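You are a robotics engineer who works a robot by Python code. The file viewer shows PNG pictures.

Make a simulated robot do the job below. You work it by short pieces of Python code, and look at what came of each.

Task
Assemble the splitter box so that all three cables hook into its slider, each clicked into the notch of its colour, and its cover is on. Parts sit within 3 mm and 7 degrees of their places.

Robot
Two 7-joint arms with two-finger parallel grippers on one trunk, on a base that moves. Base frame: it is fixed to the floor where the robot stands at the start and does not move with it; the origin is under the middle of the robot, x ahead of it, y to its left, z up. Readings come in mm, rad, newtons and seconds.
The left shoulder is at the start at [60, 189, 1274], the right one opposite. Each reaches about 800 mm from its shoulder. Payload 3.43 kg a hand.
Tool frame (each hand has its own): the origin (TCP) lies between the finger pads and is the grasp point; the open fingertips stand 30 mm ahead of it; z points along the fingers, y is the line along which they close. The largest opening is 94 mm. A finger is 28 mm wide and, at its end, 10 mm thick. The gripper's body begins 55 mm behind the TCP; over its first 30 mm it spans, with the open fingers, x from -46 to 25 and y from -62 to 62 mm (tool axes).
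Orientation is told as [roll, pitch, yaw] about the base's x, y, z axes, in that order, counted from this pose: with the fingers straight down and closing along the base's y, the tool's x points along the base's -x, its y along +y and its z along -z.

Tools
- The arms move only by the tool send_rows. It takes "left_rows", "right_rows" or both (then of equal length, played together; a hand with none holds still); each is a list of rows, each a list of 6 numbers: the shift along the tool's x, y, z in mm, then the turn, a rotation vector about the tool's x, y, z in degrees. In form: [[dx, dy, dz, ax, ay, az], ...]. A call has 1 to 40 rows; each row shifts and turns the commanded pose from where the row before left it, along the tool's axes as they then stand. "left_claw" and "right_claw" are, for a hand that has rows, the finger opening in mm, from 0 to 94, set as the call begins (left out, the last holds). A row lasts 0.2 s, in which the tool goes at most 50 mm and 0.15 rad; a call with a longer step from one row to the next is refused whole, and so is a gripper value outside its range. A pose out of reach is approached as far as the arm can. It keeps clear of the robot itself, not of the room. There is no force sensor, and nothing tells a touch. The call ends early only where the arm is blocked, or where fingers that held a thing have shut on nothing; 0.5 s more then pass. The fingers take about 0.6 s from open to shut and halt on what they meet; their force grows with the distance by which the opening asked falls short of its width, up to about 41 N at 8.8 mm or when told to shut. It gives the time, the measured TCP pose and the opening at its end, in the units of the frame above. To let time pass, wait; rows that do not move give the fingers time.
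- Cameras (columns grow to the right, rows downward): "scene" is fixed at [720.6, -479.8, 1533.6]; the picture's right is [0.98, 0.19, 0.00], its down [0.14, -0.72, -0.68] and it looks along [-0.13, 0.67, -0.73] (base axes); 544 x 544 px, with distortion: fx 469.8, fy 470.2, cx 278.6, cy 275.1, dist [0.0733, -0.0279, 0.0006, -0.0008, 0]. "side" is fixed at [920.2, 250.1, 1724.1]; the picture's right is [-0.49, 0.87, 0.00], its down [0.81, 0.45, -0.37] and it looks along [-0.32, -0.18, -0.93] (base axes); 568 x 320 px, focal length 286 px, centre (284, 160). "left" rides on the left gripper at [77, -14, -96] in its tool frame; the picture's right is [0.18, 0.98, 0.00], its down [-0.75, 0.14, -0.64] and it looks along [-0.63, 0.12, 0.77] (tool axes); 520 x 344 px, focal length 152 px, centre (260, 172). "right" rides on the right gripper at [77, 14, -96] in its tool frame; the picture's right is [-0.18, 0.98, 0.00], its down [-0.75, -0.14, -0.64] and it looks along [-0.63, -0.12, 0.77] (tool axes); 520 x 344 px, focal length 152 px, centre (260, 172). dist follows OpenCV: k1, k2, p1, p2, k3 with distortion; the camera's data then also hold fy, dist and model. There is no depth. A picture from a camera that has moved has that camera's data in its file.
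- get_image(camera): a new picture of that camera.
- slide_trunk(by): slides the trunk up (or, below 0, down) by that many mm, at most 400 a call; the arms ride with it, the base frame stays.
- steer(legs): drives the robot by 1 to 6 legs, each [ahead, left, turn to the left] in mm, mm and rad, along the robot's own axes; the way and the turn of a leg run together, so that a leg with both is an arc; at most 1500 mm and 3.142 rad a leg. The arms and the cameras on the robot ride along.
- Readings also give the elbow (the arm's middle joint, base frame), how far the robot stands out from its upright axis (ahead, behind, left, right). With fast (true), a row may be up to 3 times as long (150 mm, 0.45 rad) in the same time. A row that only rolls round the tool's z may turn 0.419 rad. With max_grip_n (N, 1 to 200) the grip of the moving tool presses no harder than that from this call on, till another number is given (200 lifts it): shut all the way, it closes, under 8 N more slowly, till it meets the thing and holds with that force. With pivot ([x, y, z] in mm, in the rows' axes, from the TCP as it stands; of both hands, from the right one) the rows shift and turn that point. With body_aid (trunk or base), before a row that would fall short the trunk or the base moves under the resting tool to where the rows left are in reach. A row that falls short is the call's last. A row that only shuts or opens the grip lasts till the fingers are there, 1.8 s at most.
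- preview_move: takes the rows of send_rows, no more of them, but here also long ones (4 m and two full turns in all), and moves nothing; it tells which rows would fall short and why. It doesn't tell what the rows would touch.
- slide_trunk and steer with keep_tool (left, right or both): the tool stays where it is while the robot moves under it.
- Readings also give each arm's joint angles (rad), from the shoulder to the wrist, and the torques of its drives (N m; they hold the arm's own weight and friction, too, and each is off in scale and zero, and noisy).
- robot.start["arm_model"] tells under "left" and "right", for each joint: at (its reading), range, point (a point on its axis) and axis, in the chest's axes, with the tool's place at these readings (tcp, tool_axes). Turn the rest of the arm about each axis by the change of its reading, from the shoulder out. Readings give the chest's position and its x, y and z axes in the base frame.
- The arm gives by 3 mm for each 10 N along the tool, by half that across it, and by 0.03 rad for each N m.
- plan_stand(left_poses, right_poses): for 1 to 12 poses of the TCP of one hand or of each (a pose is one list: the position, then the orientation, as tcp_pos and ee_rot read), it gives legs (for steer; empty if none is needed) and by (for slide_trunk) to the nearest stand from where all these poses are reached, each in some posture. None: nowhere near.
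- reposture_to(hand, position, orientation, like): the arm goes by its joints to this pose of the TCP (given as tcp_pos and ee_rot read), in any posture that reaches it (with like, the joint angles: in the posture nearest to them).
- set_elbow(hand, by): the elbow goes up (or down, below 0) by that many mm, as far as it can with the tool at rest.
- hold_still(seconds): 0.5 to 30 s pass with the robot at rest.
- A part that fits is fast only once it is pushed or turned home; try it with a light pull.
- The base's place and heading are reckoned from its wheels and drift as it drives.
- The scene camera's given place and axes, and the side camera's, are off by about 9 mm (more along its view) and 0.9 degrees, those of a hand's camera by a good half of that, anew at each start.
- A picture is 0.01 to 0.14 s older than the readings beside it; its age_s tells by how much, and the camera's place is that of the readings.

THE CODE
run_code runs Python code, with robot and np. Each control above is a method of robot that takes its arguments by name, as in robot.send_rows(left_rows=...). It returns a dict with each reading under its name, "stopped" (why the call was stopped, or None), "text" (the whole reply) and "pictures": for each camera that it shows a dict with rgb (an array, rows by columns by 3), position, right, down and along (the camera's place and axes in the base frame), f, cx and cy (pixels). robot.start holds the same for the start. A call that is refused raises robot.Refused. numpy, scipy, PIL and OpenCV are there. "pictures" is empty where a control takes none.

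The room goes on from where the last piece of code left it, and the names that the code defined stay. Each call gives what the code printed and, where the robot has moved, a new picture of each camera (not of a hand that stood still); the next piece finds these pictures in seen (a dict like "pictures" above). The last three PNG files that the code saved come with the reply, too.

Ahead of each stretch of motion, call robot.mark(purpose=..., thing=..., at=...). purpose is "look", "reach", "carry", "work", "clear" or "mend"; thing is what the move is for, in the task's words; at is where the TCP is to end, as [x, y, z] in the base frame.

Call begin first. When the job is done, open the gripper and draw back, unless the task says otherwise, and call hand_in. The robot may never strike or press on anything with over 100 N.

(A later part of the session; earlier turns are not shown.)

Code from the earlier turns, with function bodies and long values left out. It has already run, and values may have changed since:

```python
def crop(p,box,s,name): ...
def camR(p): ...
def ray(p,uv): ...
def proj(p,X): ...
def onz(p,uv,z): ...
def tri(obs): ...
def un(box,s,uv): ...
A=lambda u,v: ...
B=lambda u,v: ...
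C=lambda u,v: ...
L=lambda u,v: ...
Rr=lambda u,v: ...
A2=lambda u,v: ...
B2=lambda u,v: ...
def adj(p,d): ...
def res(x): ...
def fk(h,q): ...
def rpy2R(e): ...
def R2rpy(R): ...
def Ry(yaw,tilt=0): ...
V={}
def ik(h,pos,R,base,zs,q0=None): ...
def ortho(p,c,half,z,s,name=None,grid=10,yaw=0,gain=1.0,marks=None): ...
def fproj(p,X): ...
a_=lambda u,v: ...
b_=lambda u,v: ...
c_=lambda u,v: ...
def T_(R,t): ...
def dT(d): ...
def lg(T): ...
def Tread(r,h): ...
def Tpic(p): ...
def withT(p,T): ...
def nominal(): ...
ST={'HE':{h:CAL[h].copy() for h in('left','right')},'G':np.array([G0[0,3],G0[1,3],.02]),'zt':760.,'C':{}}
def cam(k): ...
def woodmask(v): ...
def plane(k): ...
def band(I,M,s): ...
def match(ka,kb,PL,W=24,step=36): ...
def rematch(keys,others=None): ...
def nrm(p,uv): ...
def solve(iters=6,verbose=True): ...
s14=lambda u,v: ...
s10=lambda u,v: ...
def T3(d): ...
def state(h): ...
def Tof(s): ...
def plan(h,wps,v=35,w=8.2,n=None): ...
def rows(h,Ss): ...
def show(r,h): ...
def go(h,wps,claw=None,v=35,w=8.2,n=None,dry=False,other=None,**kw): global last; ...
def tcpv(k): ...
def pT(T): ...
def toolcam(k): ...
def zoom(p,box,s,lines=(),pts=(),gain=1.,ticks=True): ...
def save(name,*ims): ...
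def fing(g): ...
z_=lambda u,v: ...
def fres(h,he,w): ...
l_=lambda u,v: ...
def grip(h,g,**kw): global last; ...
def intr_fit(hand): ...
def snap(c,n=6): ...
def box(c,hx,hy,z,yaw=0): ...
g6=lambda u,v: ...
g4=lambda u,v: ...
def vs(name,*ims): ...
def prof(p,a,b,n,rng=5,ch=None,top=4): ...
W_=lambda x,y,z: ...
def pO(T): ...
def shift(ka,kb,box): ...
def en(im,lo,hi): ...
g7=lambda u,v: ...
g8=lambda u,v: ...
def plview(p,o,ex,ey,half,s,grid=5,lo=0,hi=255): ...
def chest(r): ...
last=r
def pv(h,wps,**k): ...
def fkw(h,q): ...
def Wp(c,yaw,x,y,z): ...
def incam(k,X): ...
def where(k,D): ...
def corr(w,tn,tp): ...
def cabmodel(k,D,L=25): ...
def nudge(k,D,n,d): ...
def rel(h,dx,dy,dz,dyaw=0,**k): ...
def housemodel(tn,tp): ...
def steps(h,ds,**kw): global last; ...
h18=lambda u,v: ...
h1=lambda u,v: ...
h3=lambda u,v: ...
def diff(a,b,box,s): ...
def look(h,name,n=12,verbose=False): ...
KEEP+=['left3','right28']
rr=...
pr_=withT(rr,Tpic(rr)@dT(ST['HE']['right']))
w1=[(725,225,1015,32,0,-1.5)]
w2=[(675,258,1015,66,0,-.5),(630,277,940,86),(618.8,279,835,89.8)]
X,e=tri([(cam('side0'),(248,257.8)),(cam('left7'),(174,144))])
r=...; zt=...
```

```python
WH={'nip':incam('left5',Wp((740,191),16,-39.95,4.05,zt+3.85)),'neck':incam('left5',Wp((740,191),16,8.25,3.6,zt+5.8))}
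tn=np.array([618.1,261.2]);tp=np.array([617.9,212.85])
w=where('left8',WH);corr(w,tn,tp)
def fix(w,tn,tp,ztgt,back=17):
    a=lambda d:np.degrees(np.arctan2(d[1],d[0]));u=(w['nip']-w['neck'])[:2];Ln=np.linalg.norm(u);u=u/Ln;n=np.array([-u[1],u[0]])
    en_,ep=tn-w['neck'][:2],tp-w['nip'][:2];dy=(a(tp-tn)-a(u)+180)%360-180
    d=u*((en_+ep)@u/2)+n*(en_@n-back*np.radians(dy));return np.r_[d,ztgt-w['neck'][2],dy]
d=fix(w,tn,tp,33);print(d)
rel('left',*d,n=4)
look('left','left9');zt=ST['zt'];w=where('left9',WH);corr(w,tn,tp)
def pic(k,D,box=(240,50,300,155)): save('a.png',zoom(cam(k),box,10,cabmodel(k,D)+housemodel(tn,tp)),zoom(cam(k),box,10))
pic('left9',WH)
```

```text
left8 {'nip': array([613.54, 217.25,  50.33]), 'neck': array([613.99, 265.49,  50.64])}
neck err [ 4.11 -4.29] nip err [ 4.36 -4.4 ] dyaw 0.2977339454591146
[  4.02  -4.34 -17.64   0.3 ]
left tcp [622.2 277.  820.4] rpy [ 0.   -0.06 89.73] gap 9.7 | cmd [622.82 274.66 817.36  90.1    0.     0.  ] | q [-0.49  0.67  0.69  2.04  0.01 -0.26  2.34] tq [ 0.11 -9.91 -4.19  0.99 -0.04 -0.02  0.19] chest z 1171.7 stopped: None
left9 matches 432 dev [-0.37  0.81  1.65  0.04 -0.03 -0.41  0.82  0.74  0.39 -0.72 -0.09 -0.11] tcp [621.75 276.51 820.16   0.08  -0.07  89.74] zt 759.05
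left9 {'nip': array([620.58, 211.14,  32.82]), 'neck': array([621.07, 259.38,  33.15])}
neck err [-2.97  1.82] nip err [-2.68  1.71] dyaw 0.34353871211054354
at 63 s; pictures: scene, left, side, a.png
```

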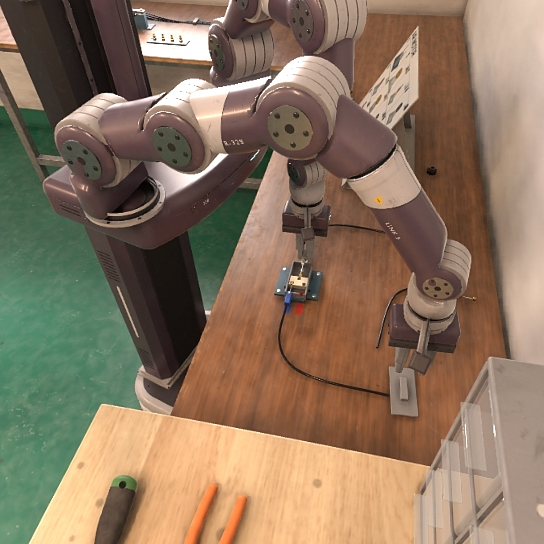

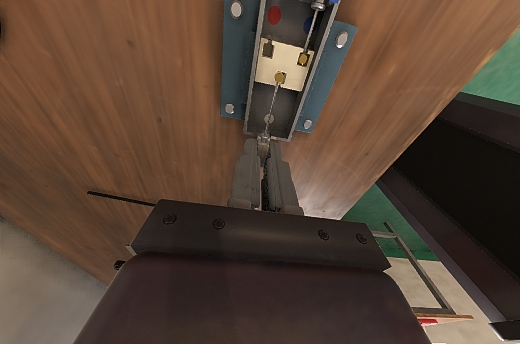

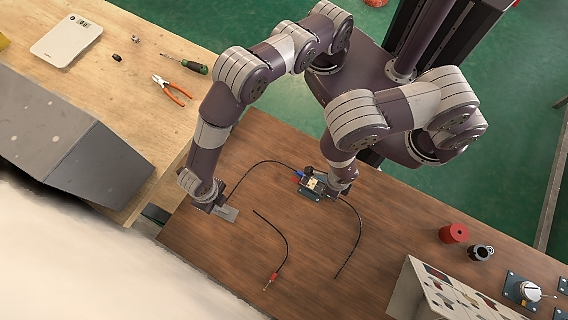

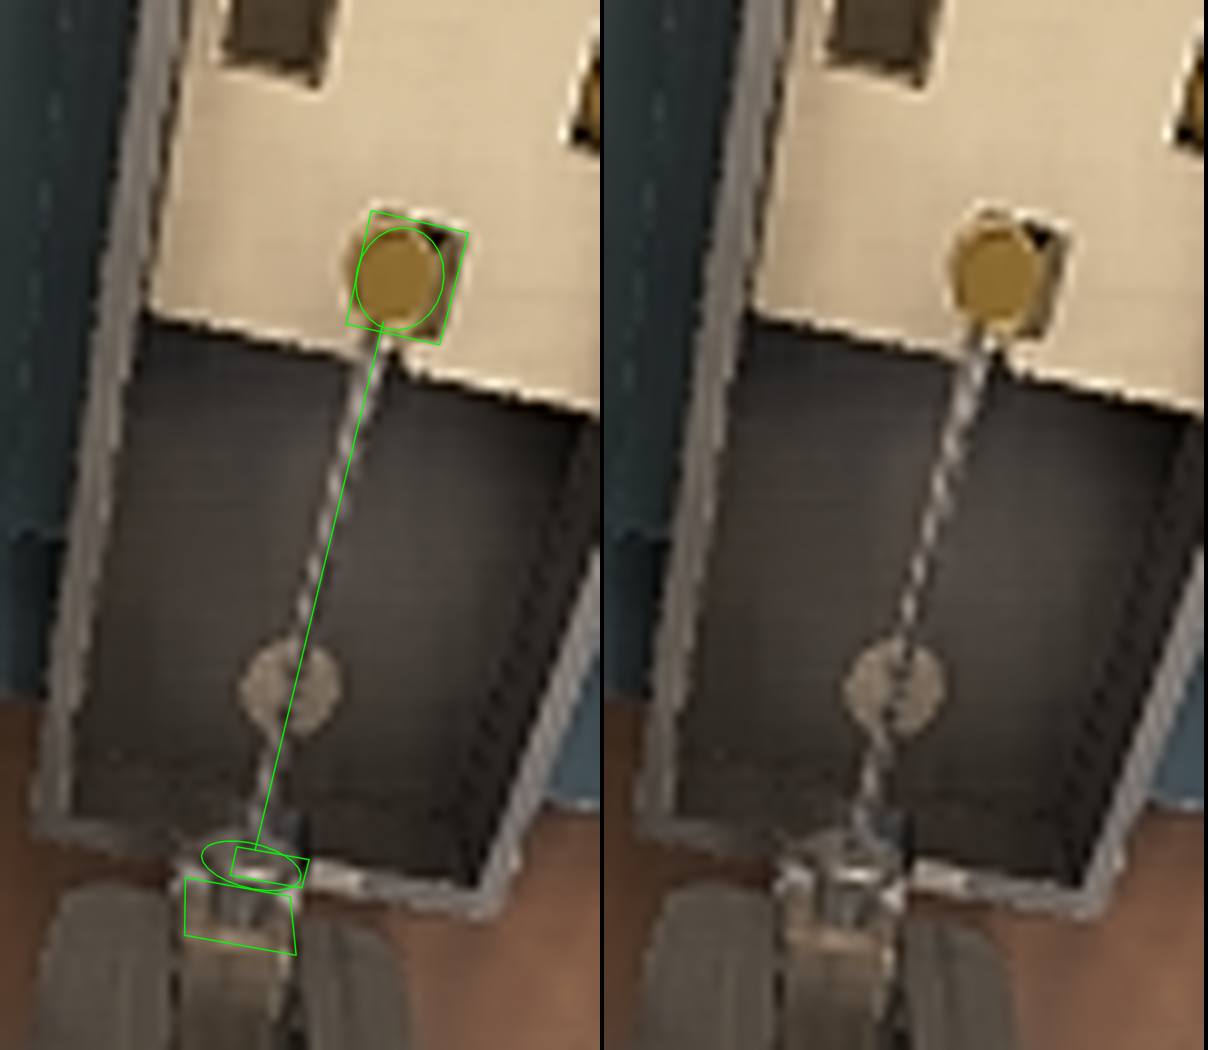

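```python
nudge('left9',WH,'nip',[.4,-.15,0]);nudge('left9',WH,'neck',[.1,0,0])
d=fix(where('left9',WH),tn,tp,29.7);print(d);d[3]=0
rel('left',*d,n=3)
look('left','left10');zt=ST['zt'];w=where('left10',WH);corr(w,tn,tp);pic('left10',WH)
```

```text
left9 {'nip': array([620.98, 210.99,  32.82]), 'neck': array([621.17, 259.38,  33.15])}
[-3.07  1.84 -3.45 -0.01]
left tcp [617.3 277.3 815.6] rpy [ 0.   -0.06 89.73] gap 9.7 | cmd [619.76 276.5  813.91  90.1    0.     0.  ] | q [-0.5   0.68  0.69  2.04  0.01 -0.27  2.35] tq [-0.22 -9.26 -3.94  0.89 -0.18 -0.05  0.31] chest z 1171.6 stopped: None
left10 matches 463 dev [ 0.99  1.5   1.37  0.18 -0.63 -0.19  0.71 -1.29 -2.6  -0.4  -0.13 -0.1 ] tcp [618.07 276.87 817.16   0.05  -0.07  89.74] zt 759.00
left10 {'nip': array([617.32, 211.39,  29.9 ]), 'neck': array([617.51, 259.77,  30.23])}
neck err [0.59 1.43] nip err [0.58 1.46] dyaw -0.009878717600102505
at 64 s; pictures: scene, left, side, a.png
```

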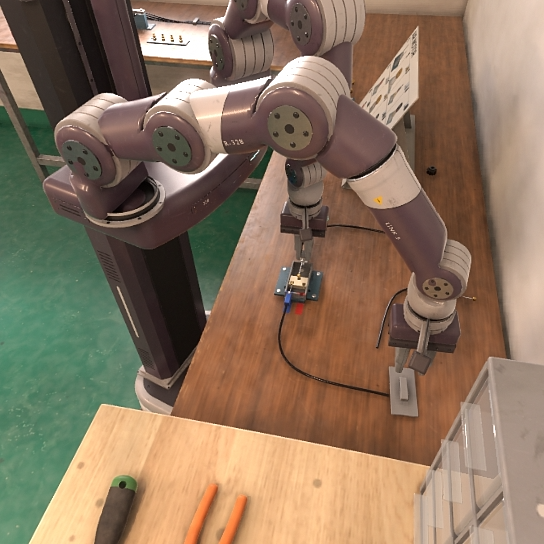

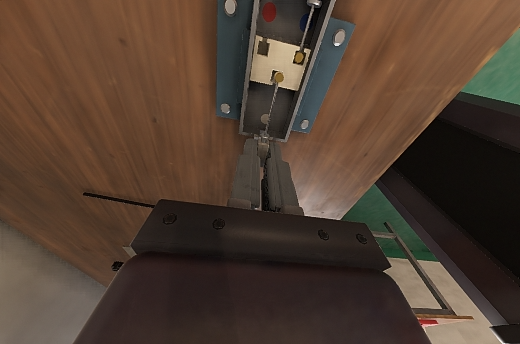

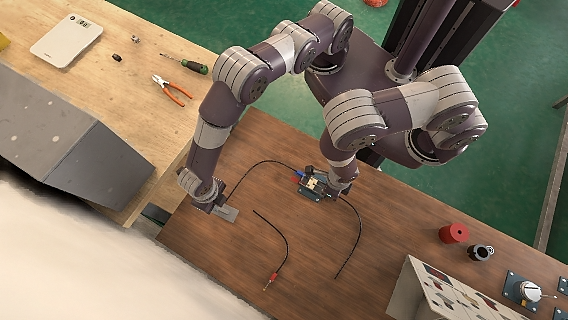

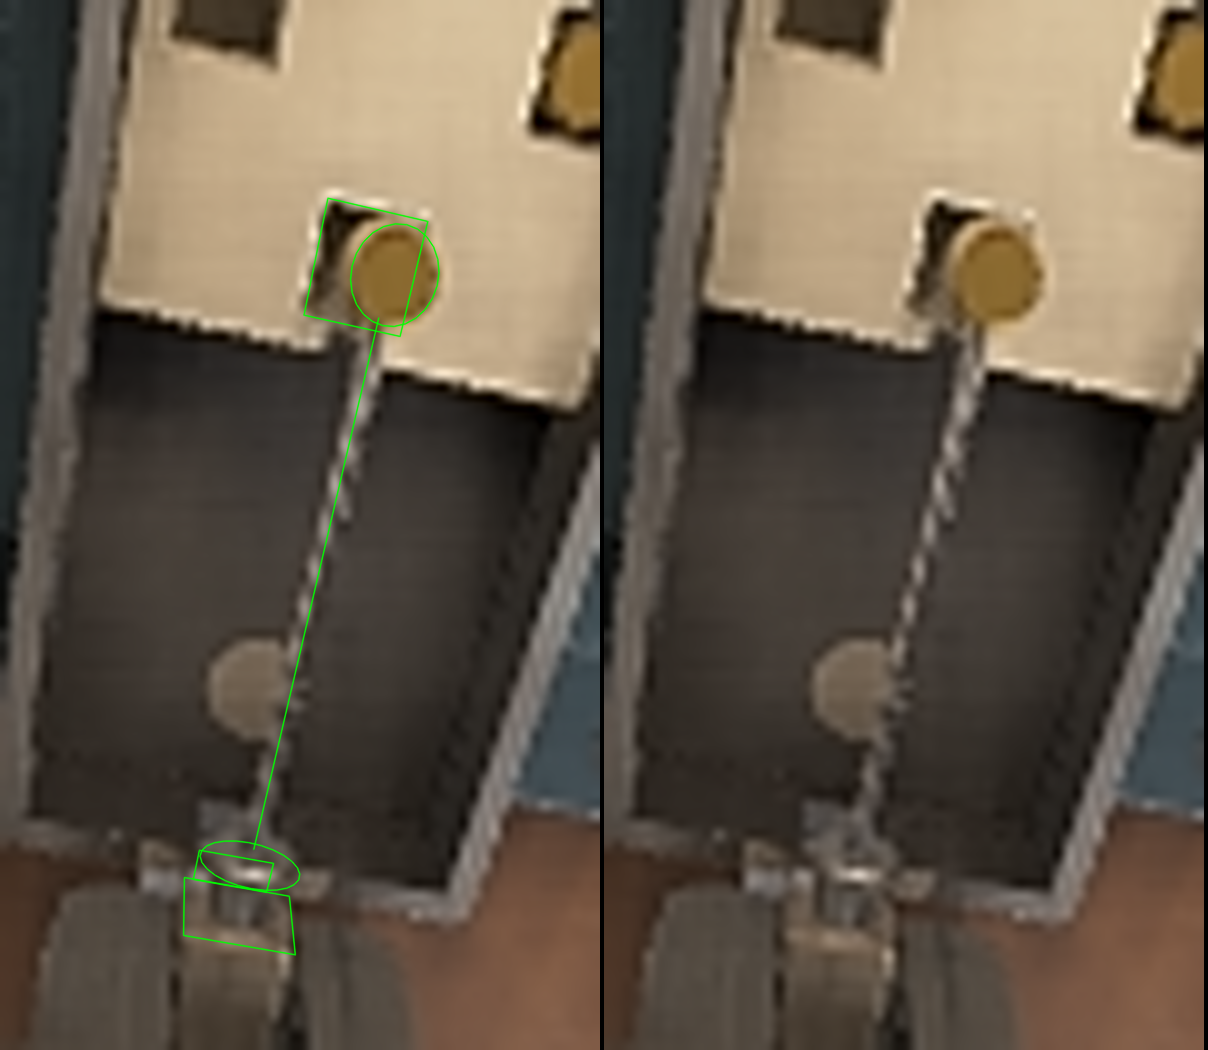

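```python
steps('left',[(.4,1.2,0),(.4,1.2,-1.5),(.4,1.2,-3.5),(.4,1.2,-5.3)])
look('left','left11');zt=ST['zt'];w=where('left11',WH);corr(w,tn,tp);pic('left11',WH)
```

```text
left tcp [619.3 277.5 811.3] rpy [ 0.11 -0.06 89.67] gap 9.7 | cmd [620.16 277.7  808.61  90.1    0.     0.  ] | q [-0.49  0.7   0.7   2.02  0.01 -0.28  2.35] tq [  0.27 -10.31  -4.39   0.29   0.    -0.22   0.24] chest z 1171.7 stopped: None
left11 matches 482 dev [ 0.01  0.67  1.48  0.45  0.38  0.2  -0.45 -0.54 -0.7  -0.03 -0.19 -0.37] tcp [619.63 277.77 811.72   0.12  -0.08  89.71] zt 758.98
left11 {'nip': array([618.83, 212.33,  24.44]), 'neck': array([619.04, 260.72,  24.78])}
neck err [-0.94  0.48] nip err [-0.93  0.52] dyaw 0.017087028487722478
at 65 s; pictures: scene, left, side, a.png
```

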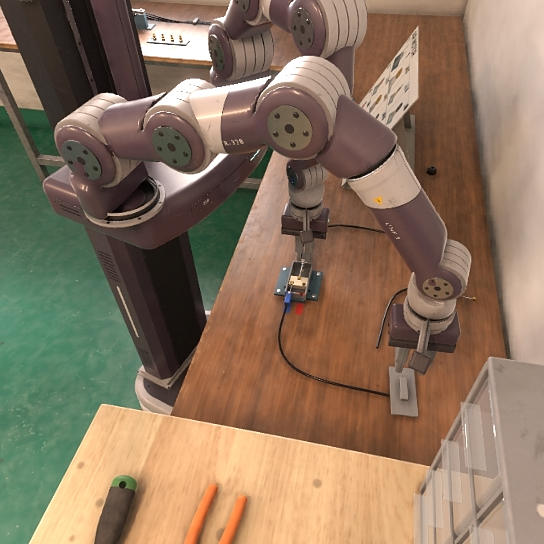

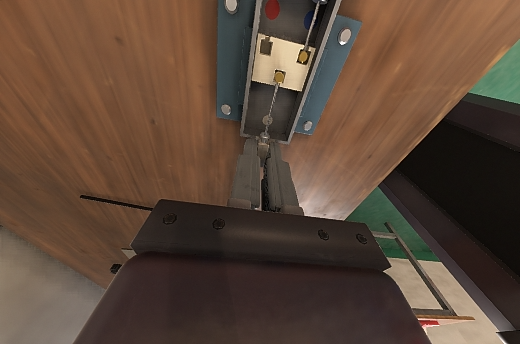

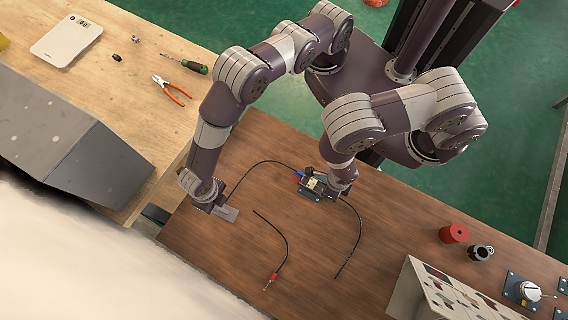

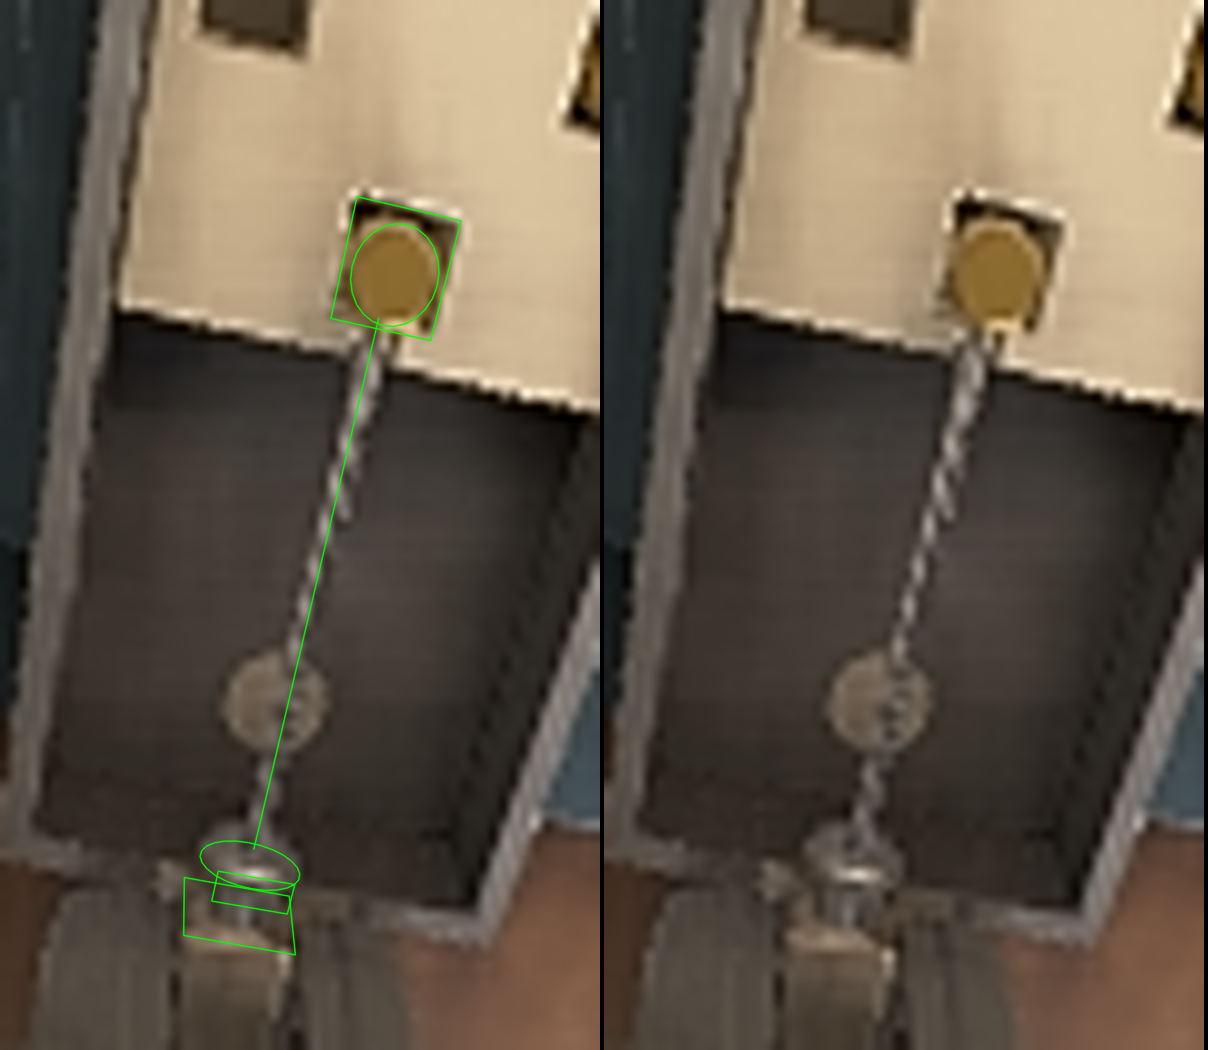

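```python
robot.mark(purpose='work',thing='white cable',at=[618.6,278,802.5])
steps('left',[(-.7,.4,-.5),(-.7,.4,-2),(-.7,.4,-4.2),(-.7,.4,-6.5),(-.7,.4,-8.7)])
look('left','left12');zt=ST['zt'];w=where('left12',WH);corr(w,tn,tp);pic('left12',WH)
```

```text
left tcp [617.  279.1 803. ] rpy [ 0.   -0.06 89.73] gap 9.7 | cmd [619.46 278.1  799.91  90.1    0.     0.  ] | q [-0.5   0.73  0.71  2.    0.01 -0.3   2.35] tq [ 0.2  -8.78 -3.39  1.36  0.01  0.44  0.21] chest z 1171.7 stopped: None
left12 matches 463 dev [ 0.06 -0.01 -0.65  0.89 -0.09 -0.46  0.06 -1.58 -0.09 -0.55  0.21 -0.16] tcp [617.95 279.06 803.05   0.06  -0.03  89.74] zt 758.98
left12 {'nip': array([617.24, 213.57,  15.86]), 'neck': array([617.43, 261.96,  16.15])}
neck err [ 0.67 -0.76] nip err [ 0.66 -0.72] dyaw -0.022324666019429174
at 66 s; pictures: scene, left, side, a.png
```

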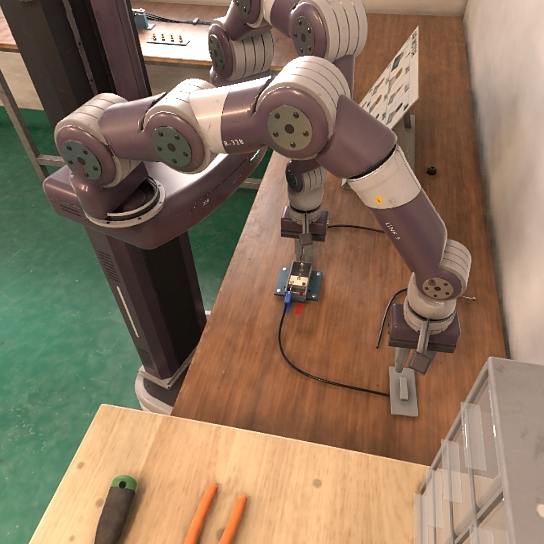

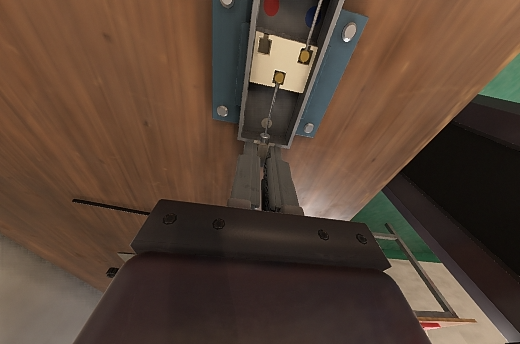

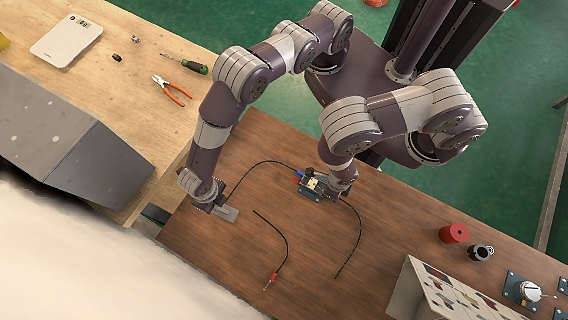

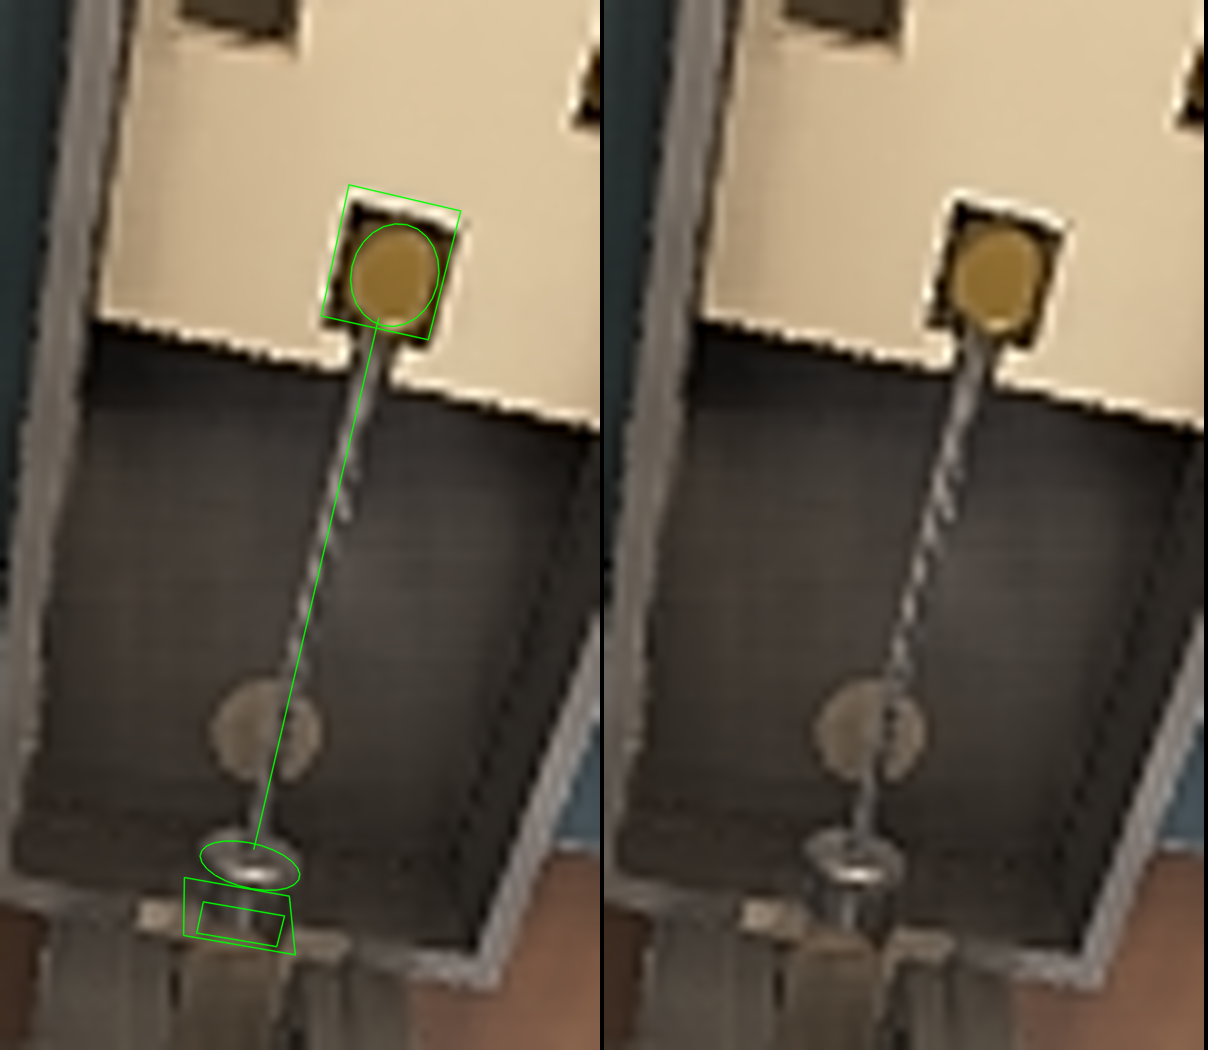

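```python
steps('left',[(.3,-.35,-2),(.3,-.35,-4),(.3,-.35,-5.7)])
look('left','left13');zt=ST['zt'];w=where('left13',WH)
steps('left',[(0,0,3),(0,0,5.5),(0,0,7.5)])
look('left','left14');zt=ST['zt'];w=where('left14',WH)
save('a.png',diff('left13','left14',(190,0,390,165),6))
```

```text
left tcp [617.  279.  802.5] rpy [ 0.06  0.17 89.84] gap 9.7 | cmd [619.76 277.75 794.21  90.1    0.     0.  ] | q [-0.49  0.73  0.71  2.   -0.01 -0.3   2.36] tq [ 0.43 -6.23 -2.49 -0.85 -0.16 -0.17  0.27] chest z 1172.0 stopped: None
left13 matches 463 dev [ 0.02  1.96  1.01  0.03 -0.06 -0.06  0.3  -1.67 -0.   -0.73  0.58  0.46] tcp [618.   278.82 802.5    0.14   0.24  89.79] zt 758.97
left13 {'nip': array([617.34, 213.22,  15.62]), 'neck': array([617.49, 261.61,  15.68])}
left tcp [618.2 278.3 803.3] rpy [ 0.11 -0.17 89.55] gap 9.7 | cmd [619.76 277.75 801.71  90.1    0.     0.  ] | q [-0.5   0.73  0.71  2.    0.01 -0.29  2.35] tq [ 0.08 -9.37 -4.04  0.11 -0.04 -0.26  0.23] chest z 1171.4 stopped: None
left14 matches 452 dev [ 0.82  1.16 -1.15 -0.47 -0.48 -0.3  -0.27 -0.58  1.08 -0.57  0.02 -1.03] tcp [618.55 278.46 802.65   0.18  -0.17  89.67] zt 758.96
left14 {'nip': array([617.74, 213.08,  15.32]), 'neck': array([617.98, 261.46,  15.73])}
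at 68 s; pictures: scene, side, a.png
```

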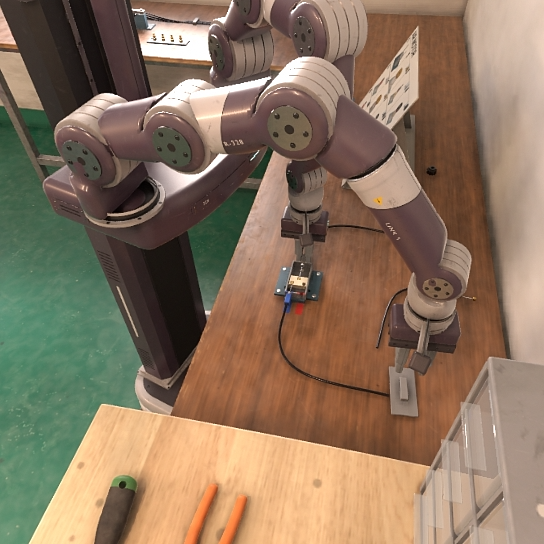

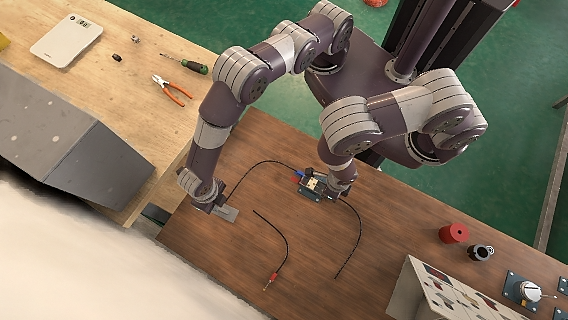

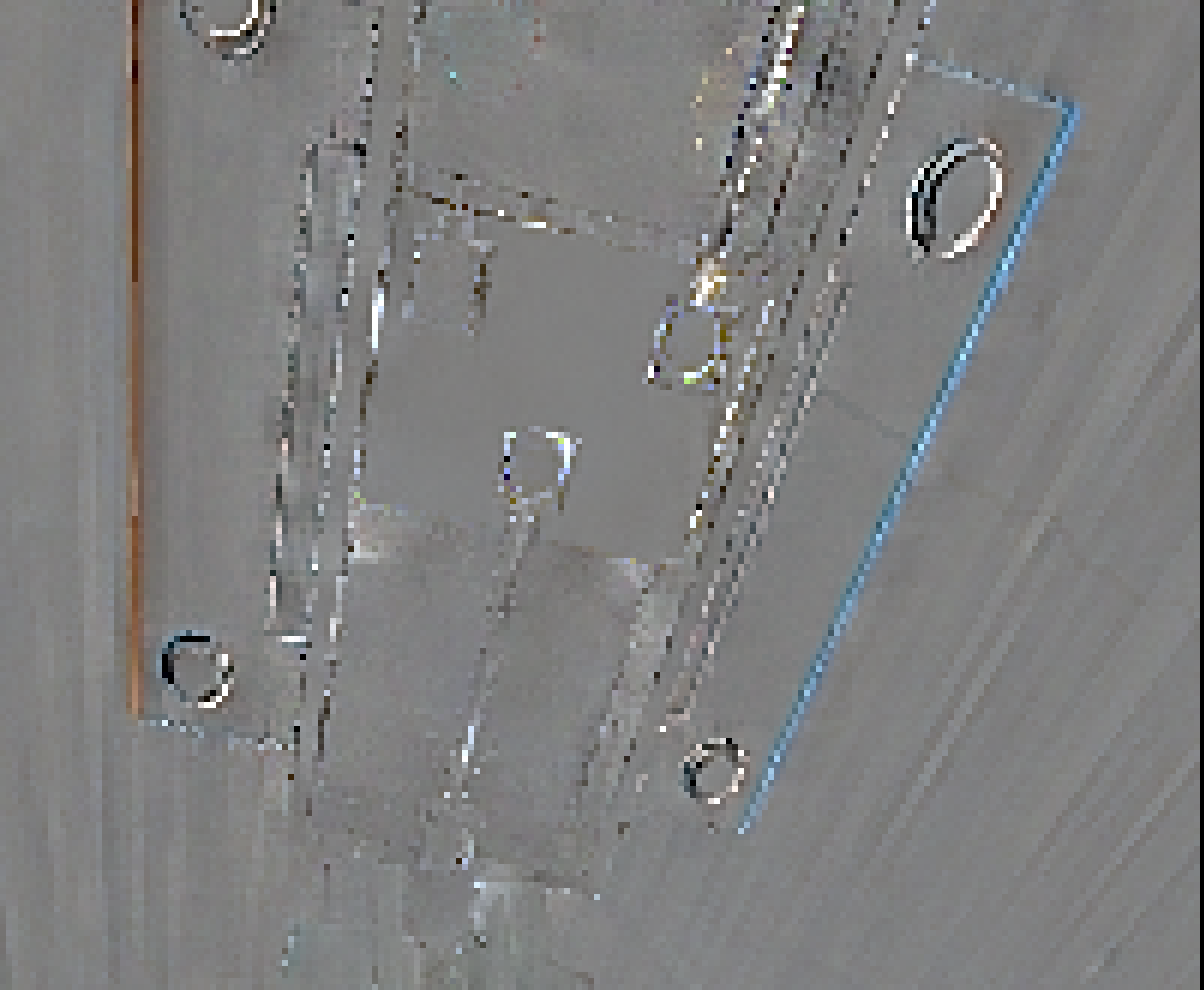

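```python
steps('left',[(0,0,1.6)])
look('left','left15');zt=ST['zt'];w=where('left15',WH)
save('a.png',diff('left14','left15',(190,0,390,165),6))
```

```text
left tcp [618.6 277.4 803. ] rpy [ 0.06 -0.4  89.73] gap 9.7 | cmd [619.76 277.75 803.31  90.1    0.     0.  ] | q [-0.5   0.72  0.71  2.    0.02 -0.28  2.34] tq [  0.84 -11.45  -6.09   0.41  -0.1   -0.38   0.24] chest z 1171.6 stopped: None
left15 matches 452 dev [ 1.25  0.82  0.61 -0.37  0.28 -1.02 -1.35 -0.08 -0.99 -1.1   0.15  0.86] tcp [618.65 278.2  803.6    0.18  -0.38  89.63] zt 758.93
left15 {'nip': array([617.78, 212.98,  16.05]), 'neck': array([618.06, 261.36,  16.64])}
at 69 s; pictures: scene, side, a.png
```

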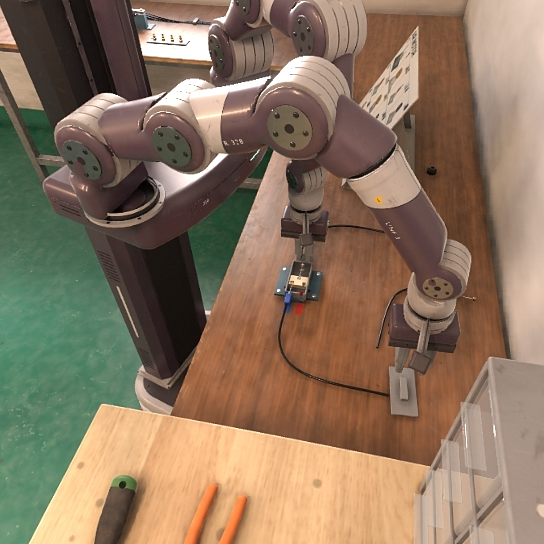

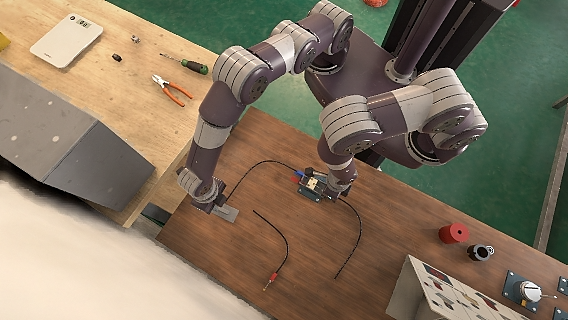

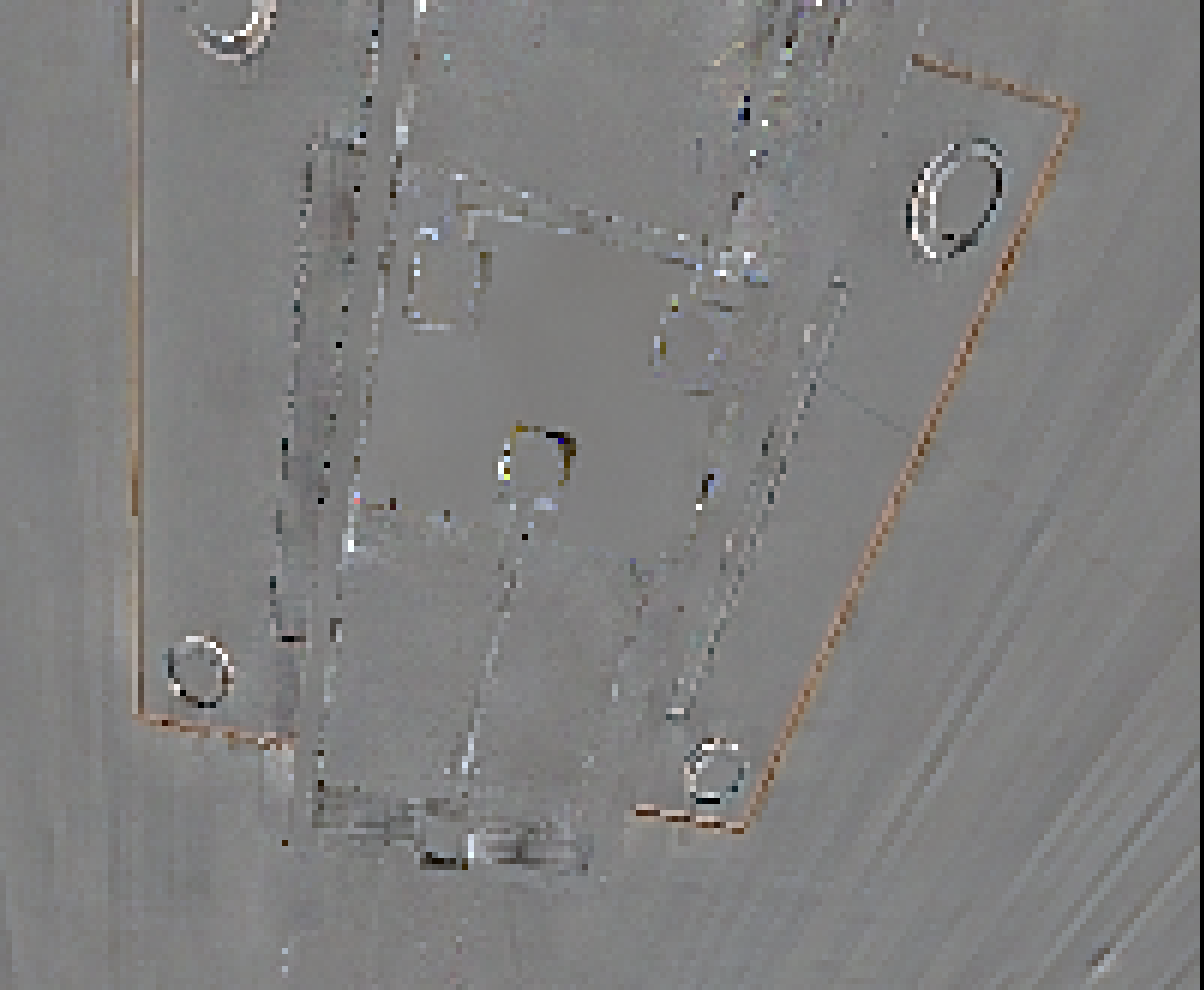

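```python
robot.mark(purpose='clear',thing='white cable',at=[619,278,838])
steps('left',[(0,0,-2),(0,0,-3.6)])
grip('left',28)
look('left','left16');zt=ST['zt']
save('a.png',ortho(cam('left16'),(617.3,235),(27,55),zt+20,9,grid=5,gain=1.2),ortho(cam('left2'),(1000,240),(100,150),zt,3.3,grid=20),ortho(cam('side0'),(1020,240),(40,150),zt,3.3,grid=20))
vs('b.png',*[ortho(cam(k),(958,237),(40,13),zt+5.5,11,yaw=171,grid=5) for k in['scene0','side0','left7']])
print('table back corner',onz(cam('side0'),B2(388,597),zt))
sc=snap('scene',3);sd_=snap('side',3)
Tr=tcpv('right28');Tr[:3,3]=last['right_tcp_pos']
ln=[[(Tr@np.array([x,y,z,1]))[:3] for x,y in[(0,0),(77,14),(110,14),(110,34),(110,-6)]] for z in(-96,)]
Tl=tcpv('left16');ll=[[(Tl@np.array([x,y,-96,1]))[:3] for x,y in[(0,0),(77,-14),(110,-14),(110,-34),(110,6)]]]
save('c.png',zoom(withT(sc,ST['C']['scene0']),(380,290,470,400),7,ln),zoom(withT(sd_,ST['C']['side0']),(295,140,375,210),8,ll))
bs=(last['chest position'][0],last['chest position'][1],-0.2936)
for tl in(0,12,16): print(tl,ik('left',(940-26*np.sin(np.radians(tl)),240,792),Ry(171,tl),bs,1171,[-.1,1.3,.1,1,0,.6,-2.9]),ik('left',(630,148,802),Ry(-90.4,tl),bs,1171,[-.7,.8,.5,1.6,0,.2,-.5]))
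```

```text
left tcp [619.  277.9 802.5] rpy [ 0.11 -0.11 89.9 ] gap 9.7 | cmd [619.76 277.75 799.71  90.1    0.     0.  ] | q [-0.49  0.73  0.71  2.    0.   -0.29  2.36] tq [-0.32 -8.68 -5.09 -1.05  0.   -0.58  0.35] chest z 1171.8 stopped: None
left tcp [618.  277.9 801.1] rpy [ 0.17 -0.11 89.9 ] gap 27.6 | cmd [619.76 277.75 799.71  90.1    0.     0.  ] | q [-0.49  0.73  0.71  1.99 -0.   -0.29  2.36] tq [ -0.08 -10.16  -3.89   1.19  -0.13   0.02   0.24] chest z 1171.6 stopped: None
left16 matches 430 dev [-1.56 -0.88 -1.32 -0.08 -0.32  0.08 -0.49 -1.77  0.01 -0.55  0.53  0.21] tcp [619.06 278.19 801.09   0.24  -0.05  89.87] zt 758.93
table back corner [1034.33 -154.85  758.93]
0 (array([-0.09,  1.38,  0.1 ,  0.96,  0.  ,  0.7 , -2.91]), np.float64(5.196541379960243e-06)) (array([-0.74,  0.81,  0.58,  1.66,  0.02,  0.08, -0.56]), np.float64(1.344529629135092e-05))
12 (array([-0.12,  1.21,  0.26,  1.17, -0.17,  0.31, -2.73]), np.float64(2.1720560237190453e-05)) (array([-0.8 ,  0.89,  0.53,  1.53, -0.25,  0.39, -0.24]), np.float64(1.7756617884210706e-05))
16 (array([-0.13,  1.11,  0.41,  1.14, -0.34,  0.22, -2.56]), np.float64(5.6363313289260855e-05)) (array([-0.82,  0.93,  0.49,  1.49, -0.26,  0.49, -0.22]), np.float64(1.5810990746724664e-05))
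at 71 s; pictures: scene, left, side, a.png, b.png, c.png
```

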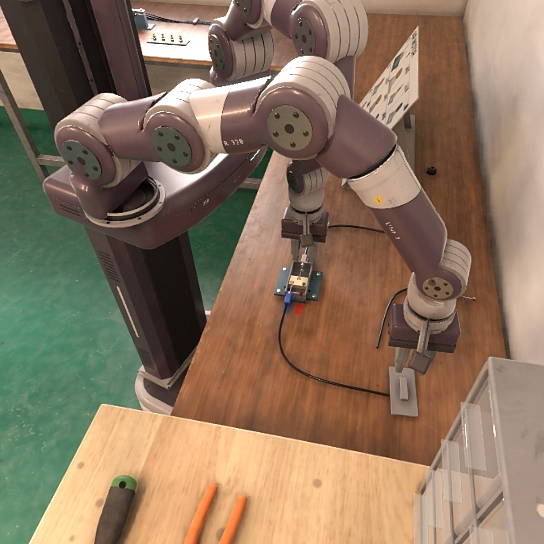

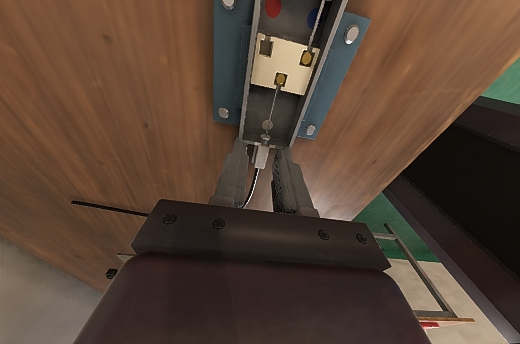

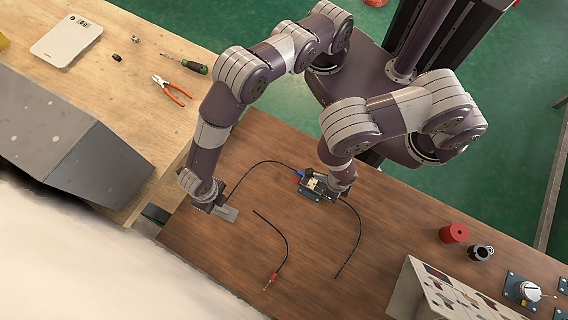

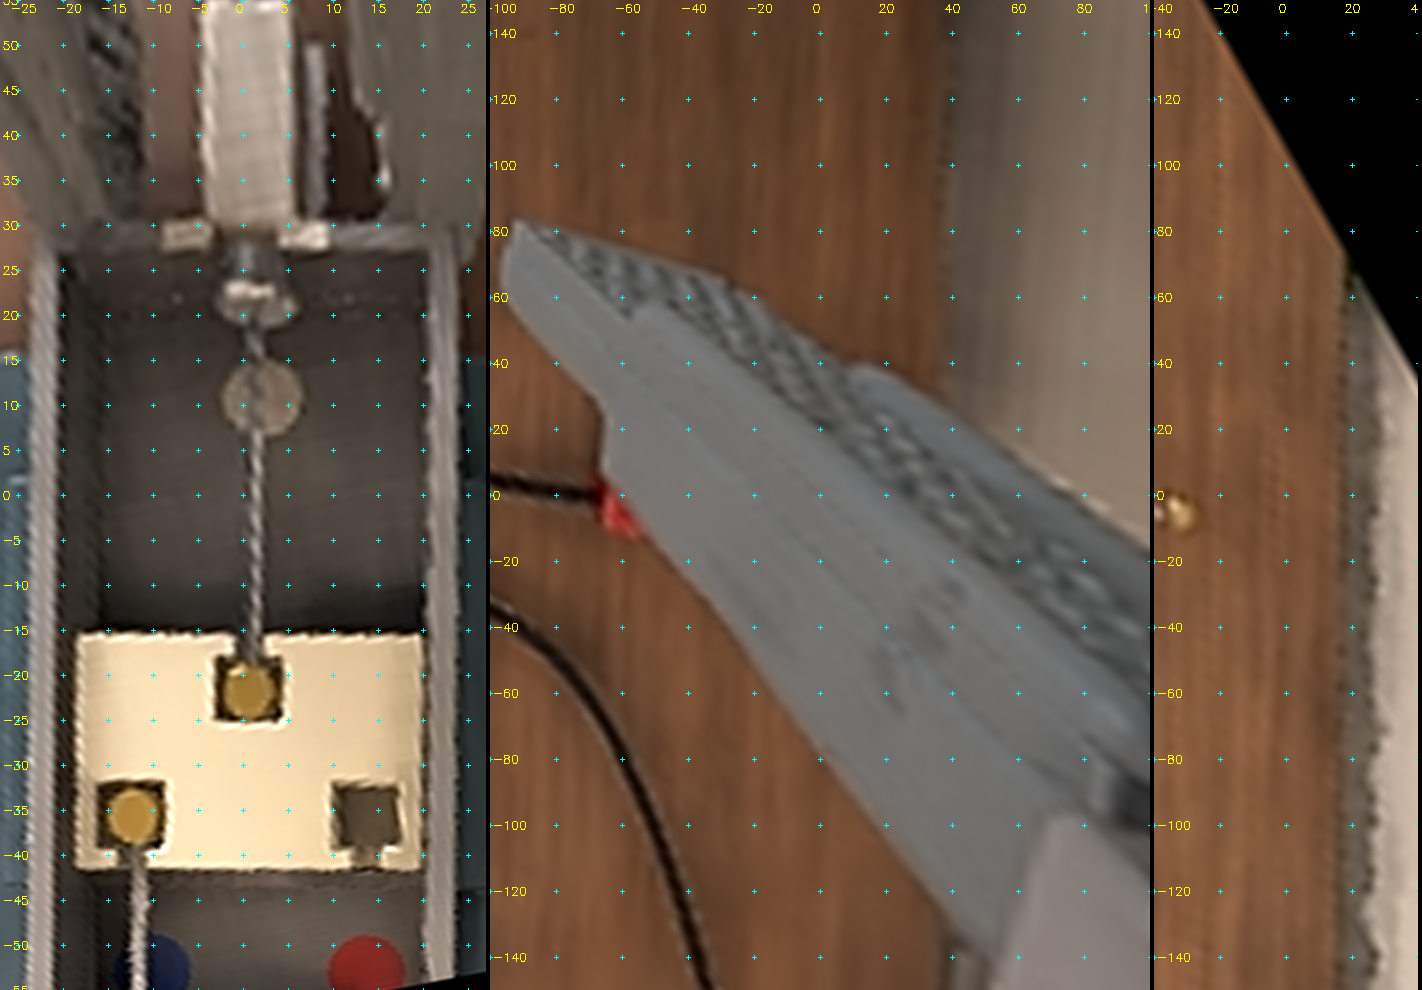

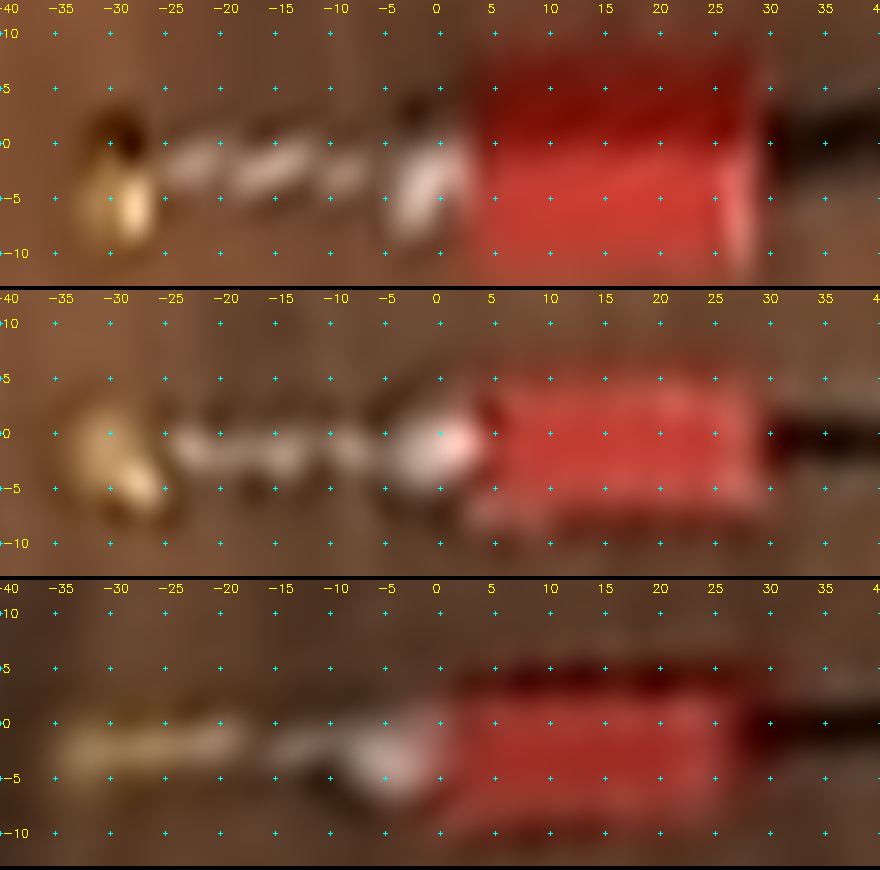

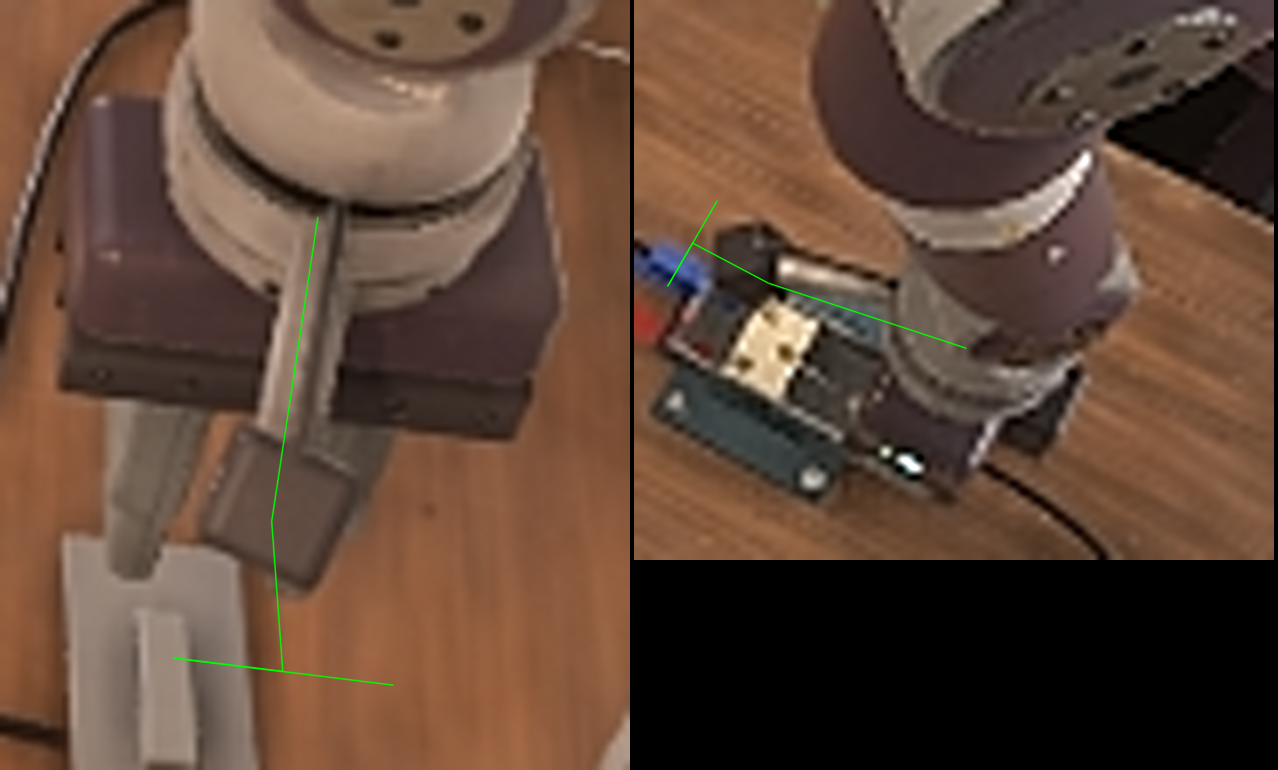

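```python
wl=[(620,278,835,90),(705,272,862,48),(800,260,868,-70,0,4),(885,249,858,-174,0,12),(926,243,833,-187.4,0,12)]
Ss=pv('left',wl)
ext=np.array([[(Tof(s)@np.array([106,y,-108,1]))[:3] for y in(-30,0)] for s in Ss]).reshape(-1,3);print(ext[:,0].min(),ext[:,0].max(),ext[ext[:,0].argmin()])
r=go('left',wl,dry=True)
if 'every row' in r['text'] and len(Ss)<=40:
    robot.mark(purpose='reach',thing='red cable',at=[934.6,241.8,793])
    r=go('left',wl)
    if 'reach' in r['text']: print(r['text'])
    look('left','left17');zt=ST['zt'];KEEP+=['left8','left17']
    vs('b.png',*[ortho(cam(k),(958,237),(40,13),zt+5.5,14,yaw=172.5,grid=5) for k in['left17','scene0']])
```

```text
36 every row is in reach
619.9502835970756 1010.4165062912524 [619.95 171.91 925.19]
36 every row is in reach
left tcp [924.1 244.6 832.3] rpy [ -0.17  12.09 172.46] gap 27.6 | cmd [ 926.   243.   833.  -187.4   -0.    12. ] | q [-0.12  1.17  0.02  1.49 -0.23  0.27 -2.64] tq [ -0.27 -16.04  -8.29  -3.16  -0.09  -0.23   0.16] chest z 1171.7 stopped: None
left17 matches 407 dev [-1.07  0.89  0.21  0.1  -0.66 -0.03 -0.86  0.38 -0.54 -1.37 -0.88  0.1 ] tcp [923.5  244.45 832.51  -0.02  11.99 172.45] zt 758.94
at 78 s; pictures: scene, left, side, b.png
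```

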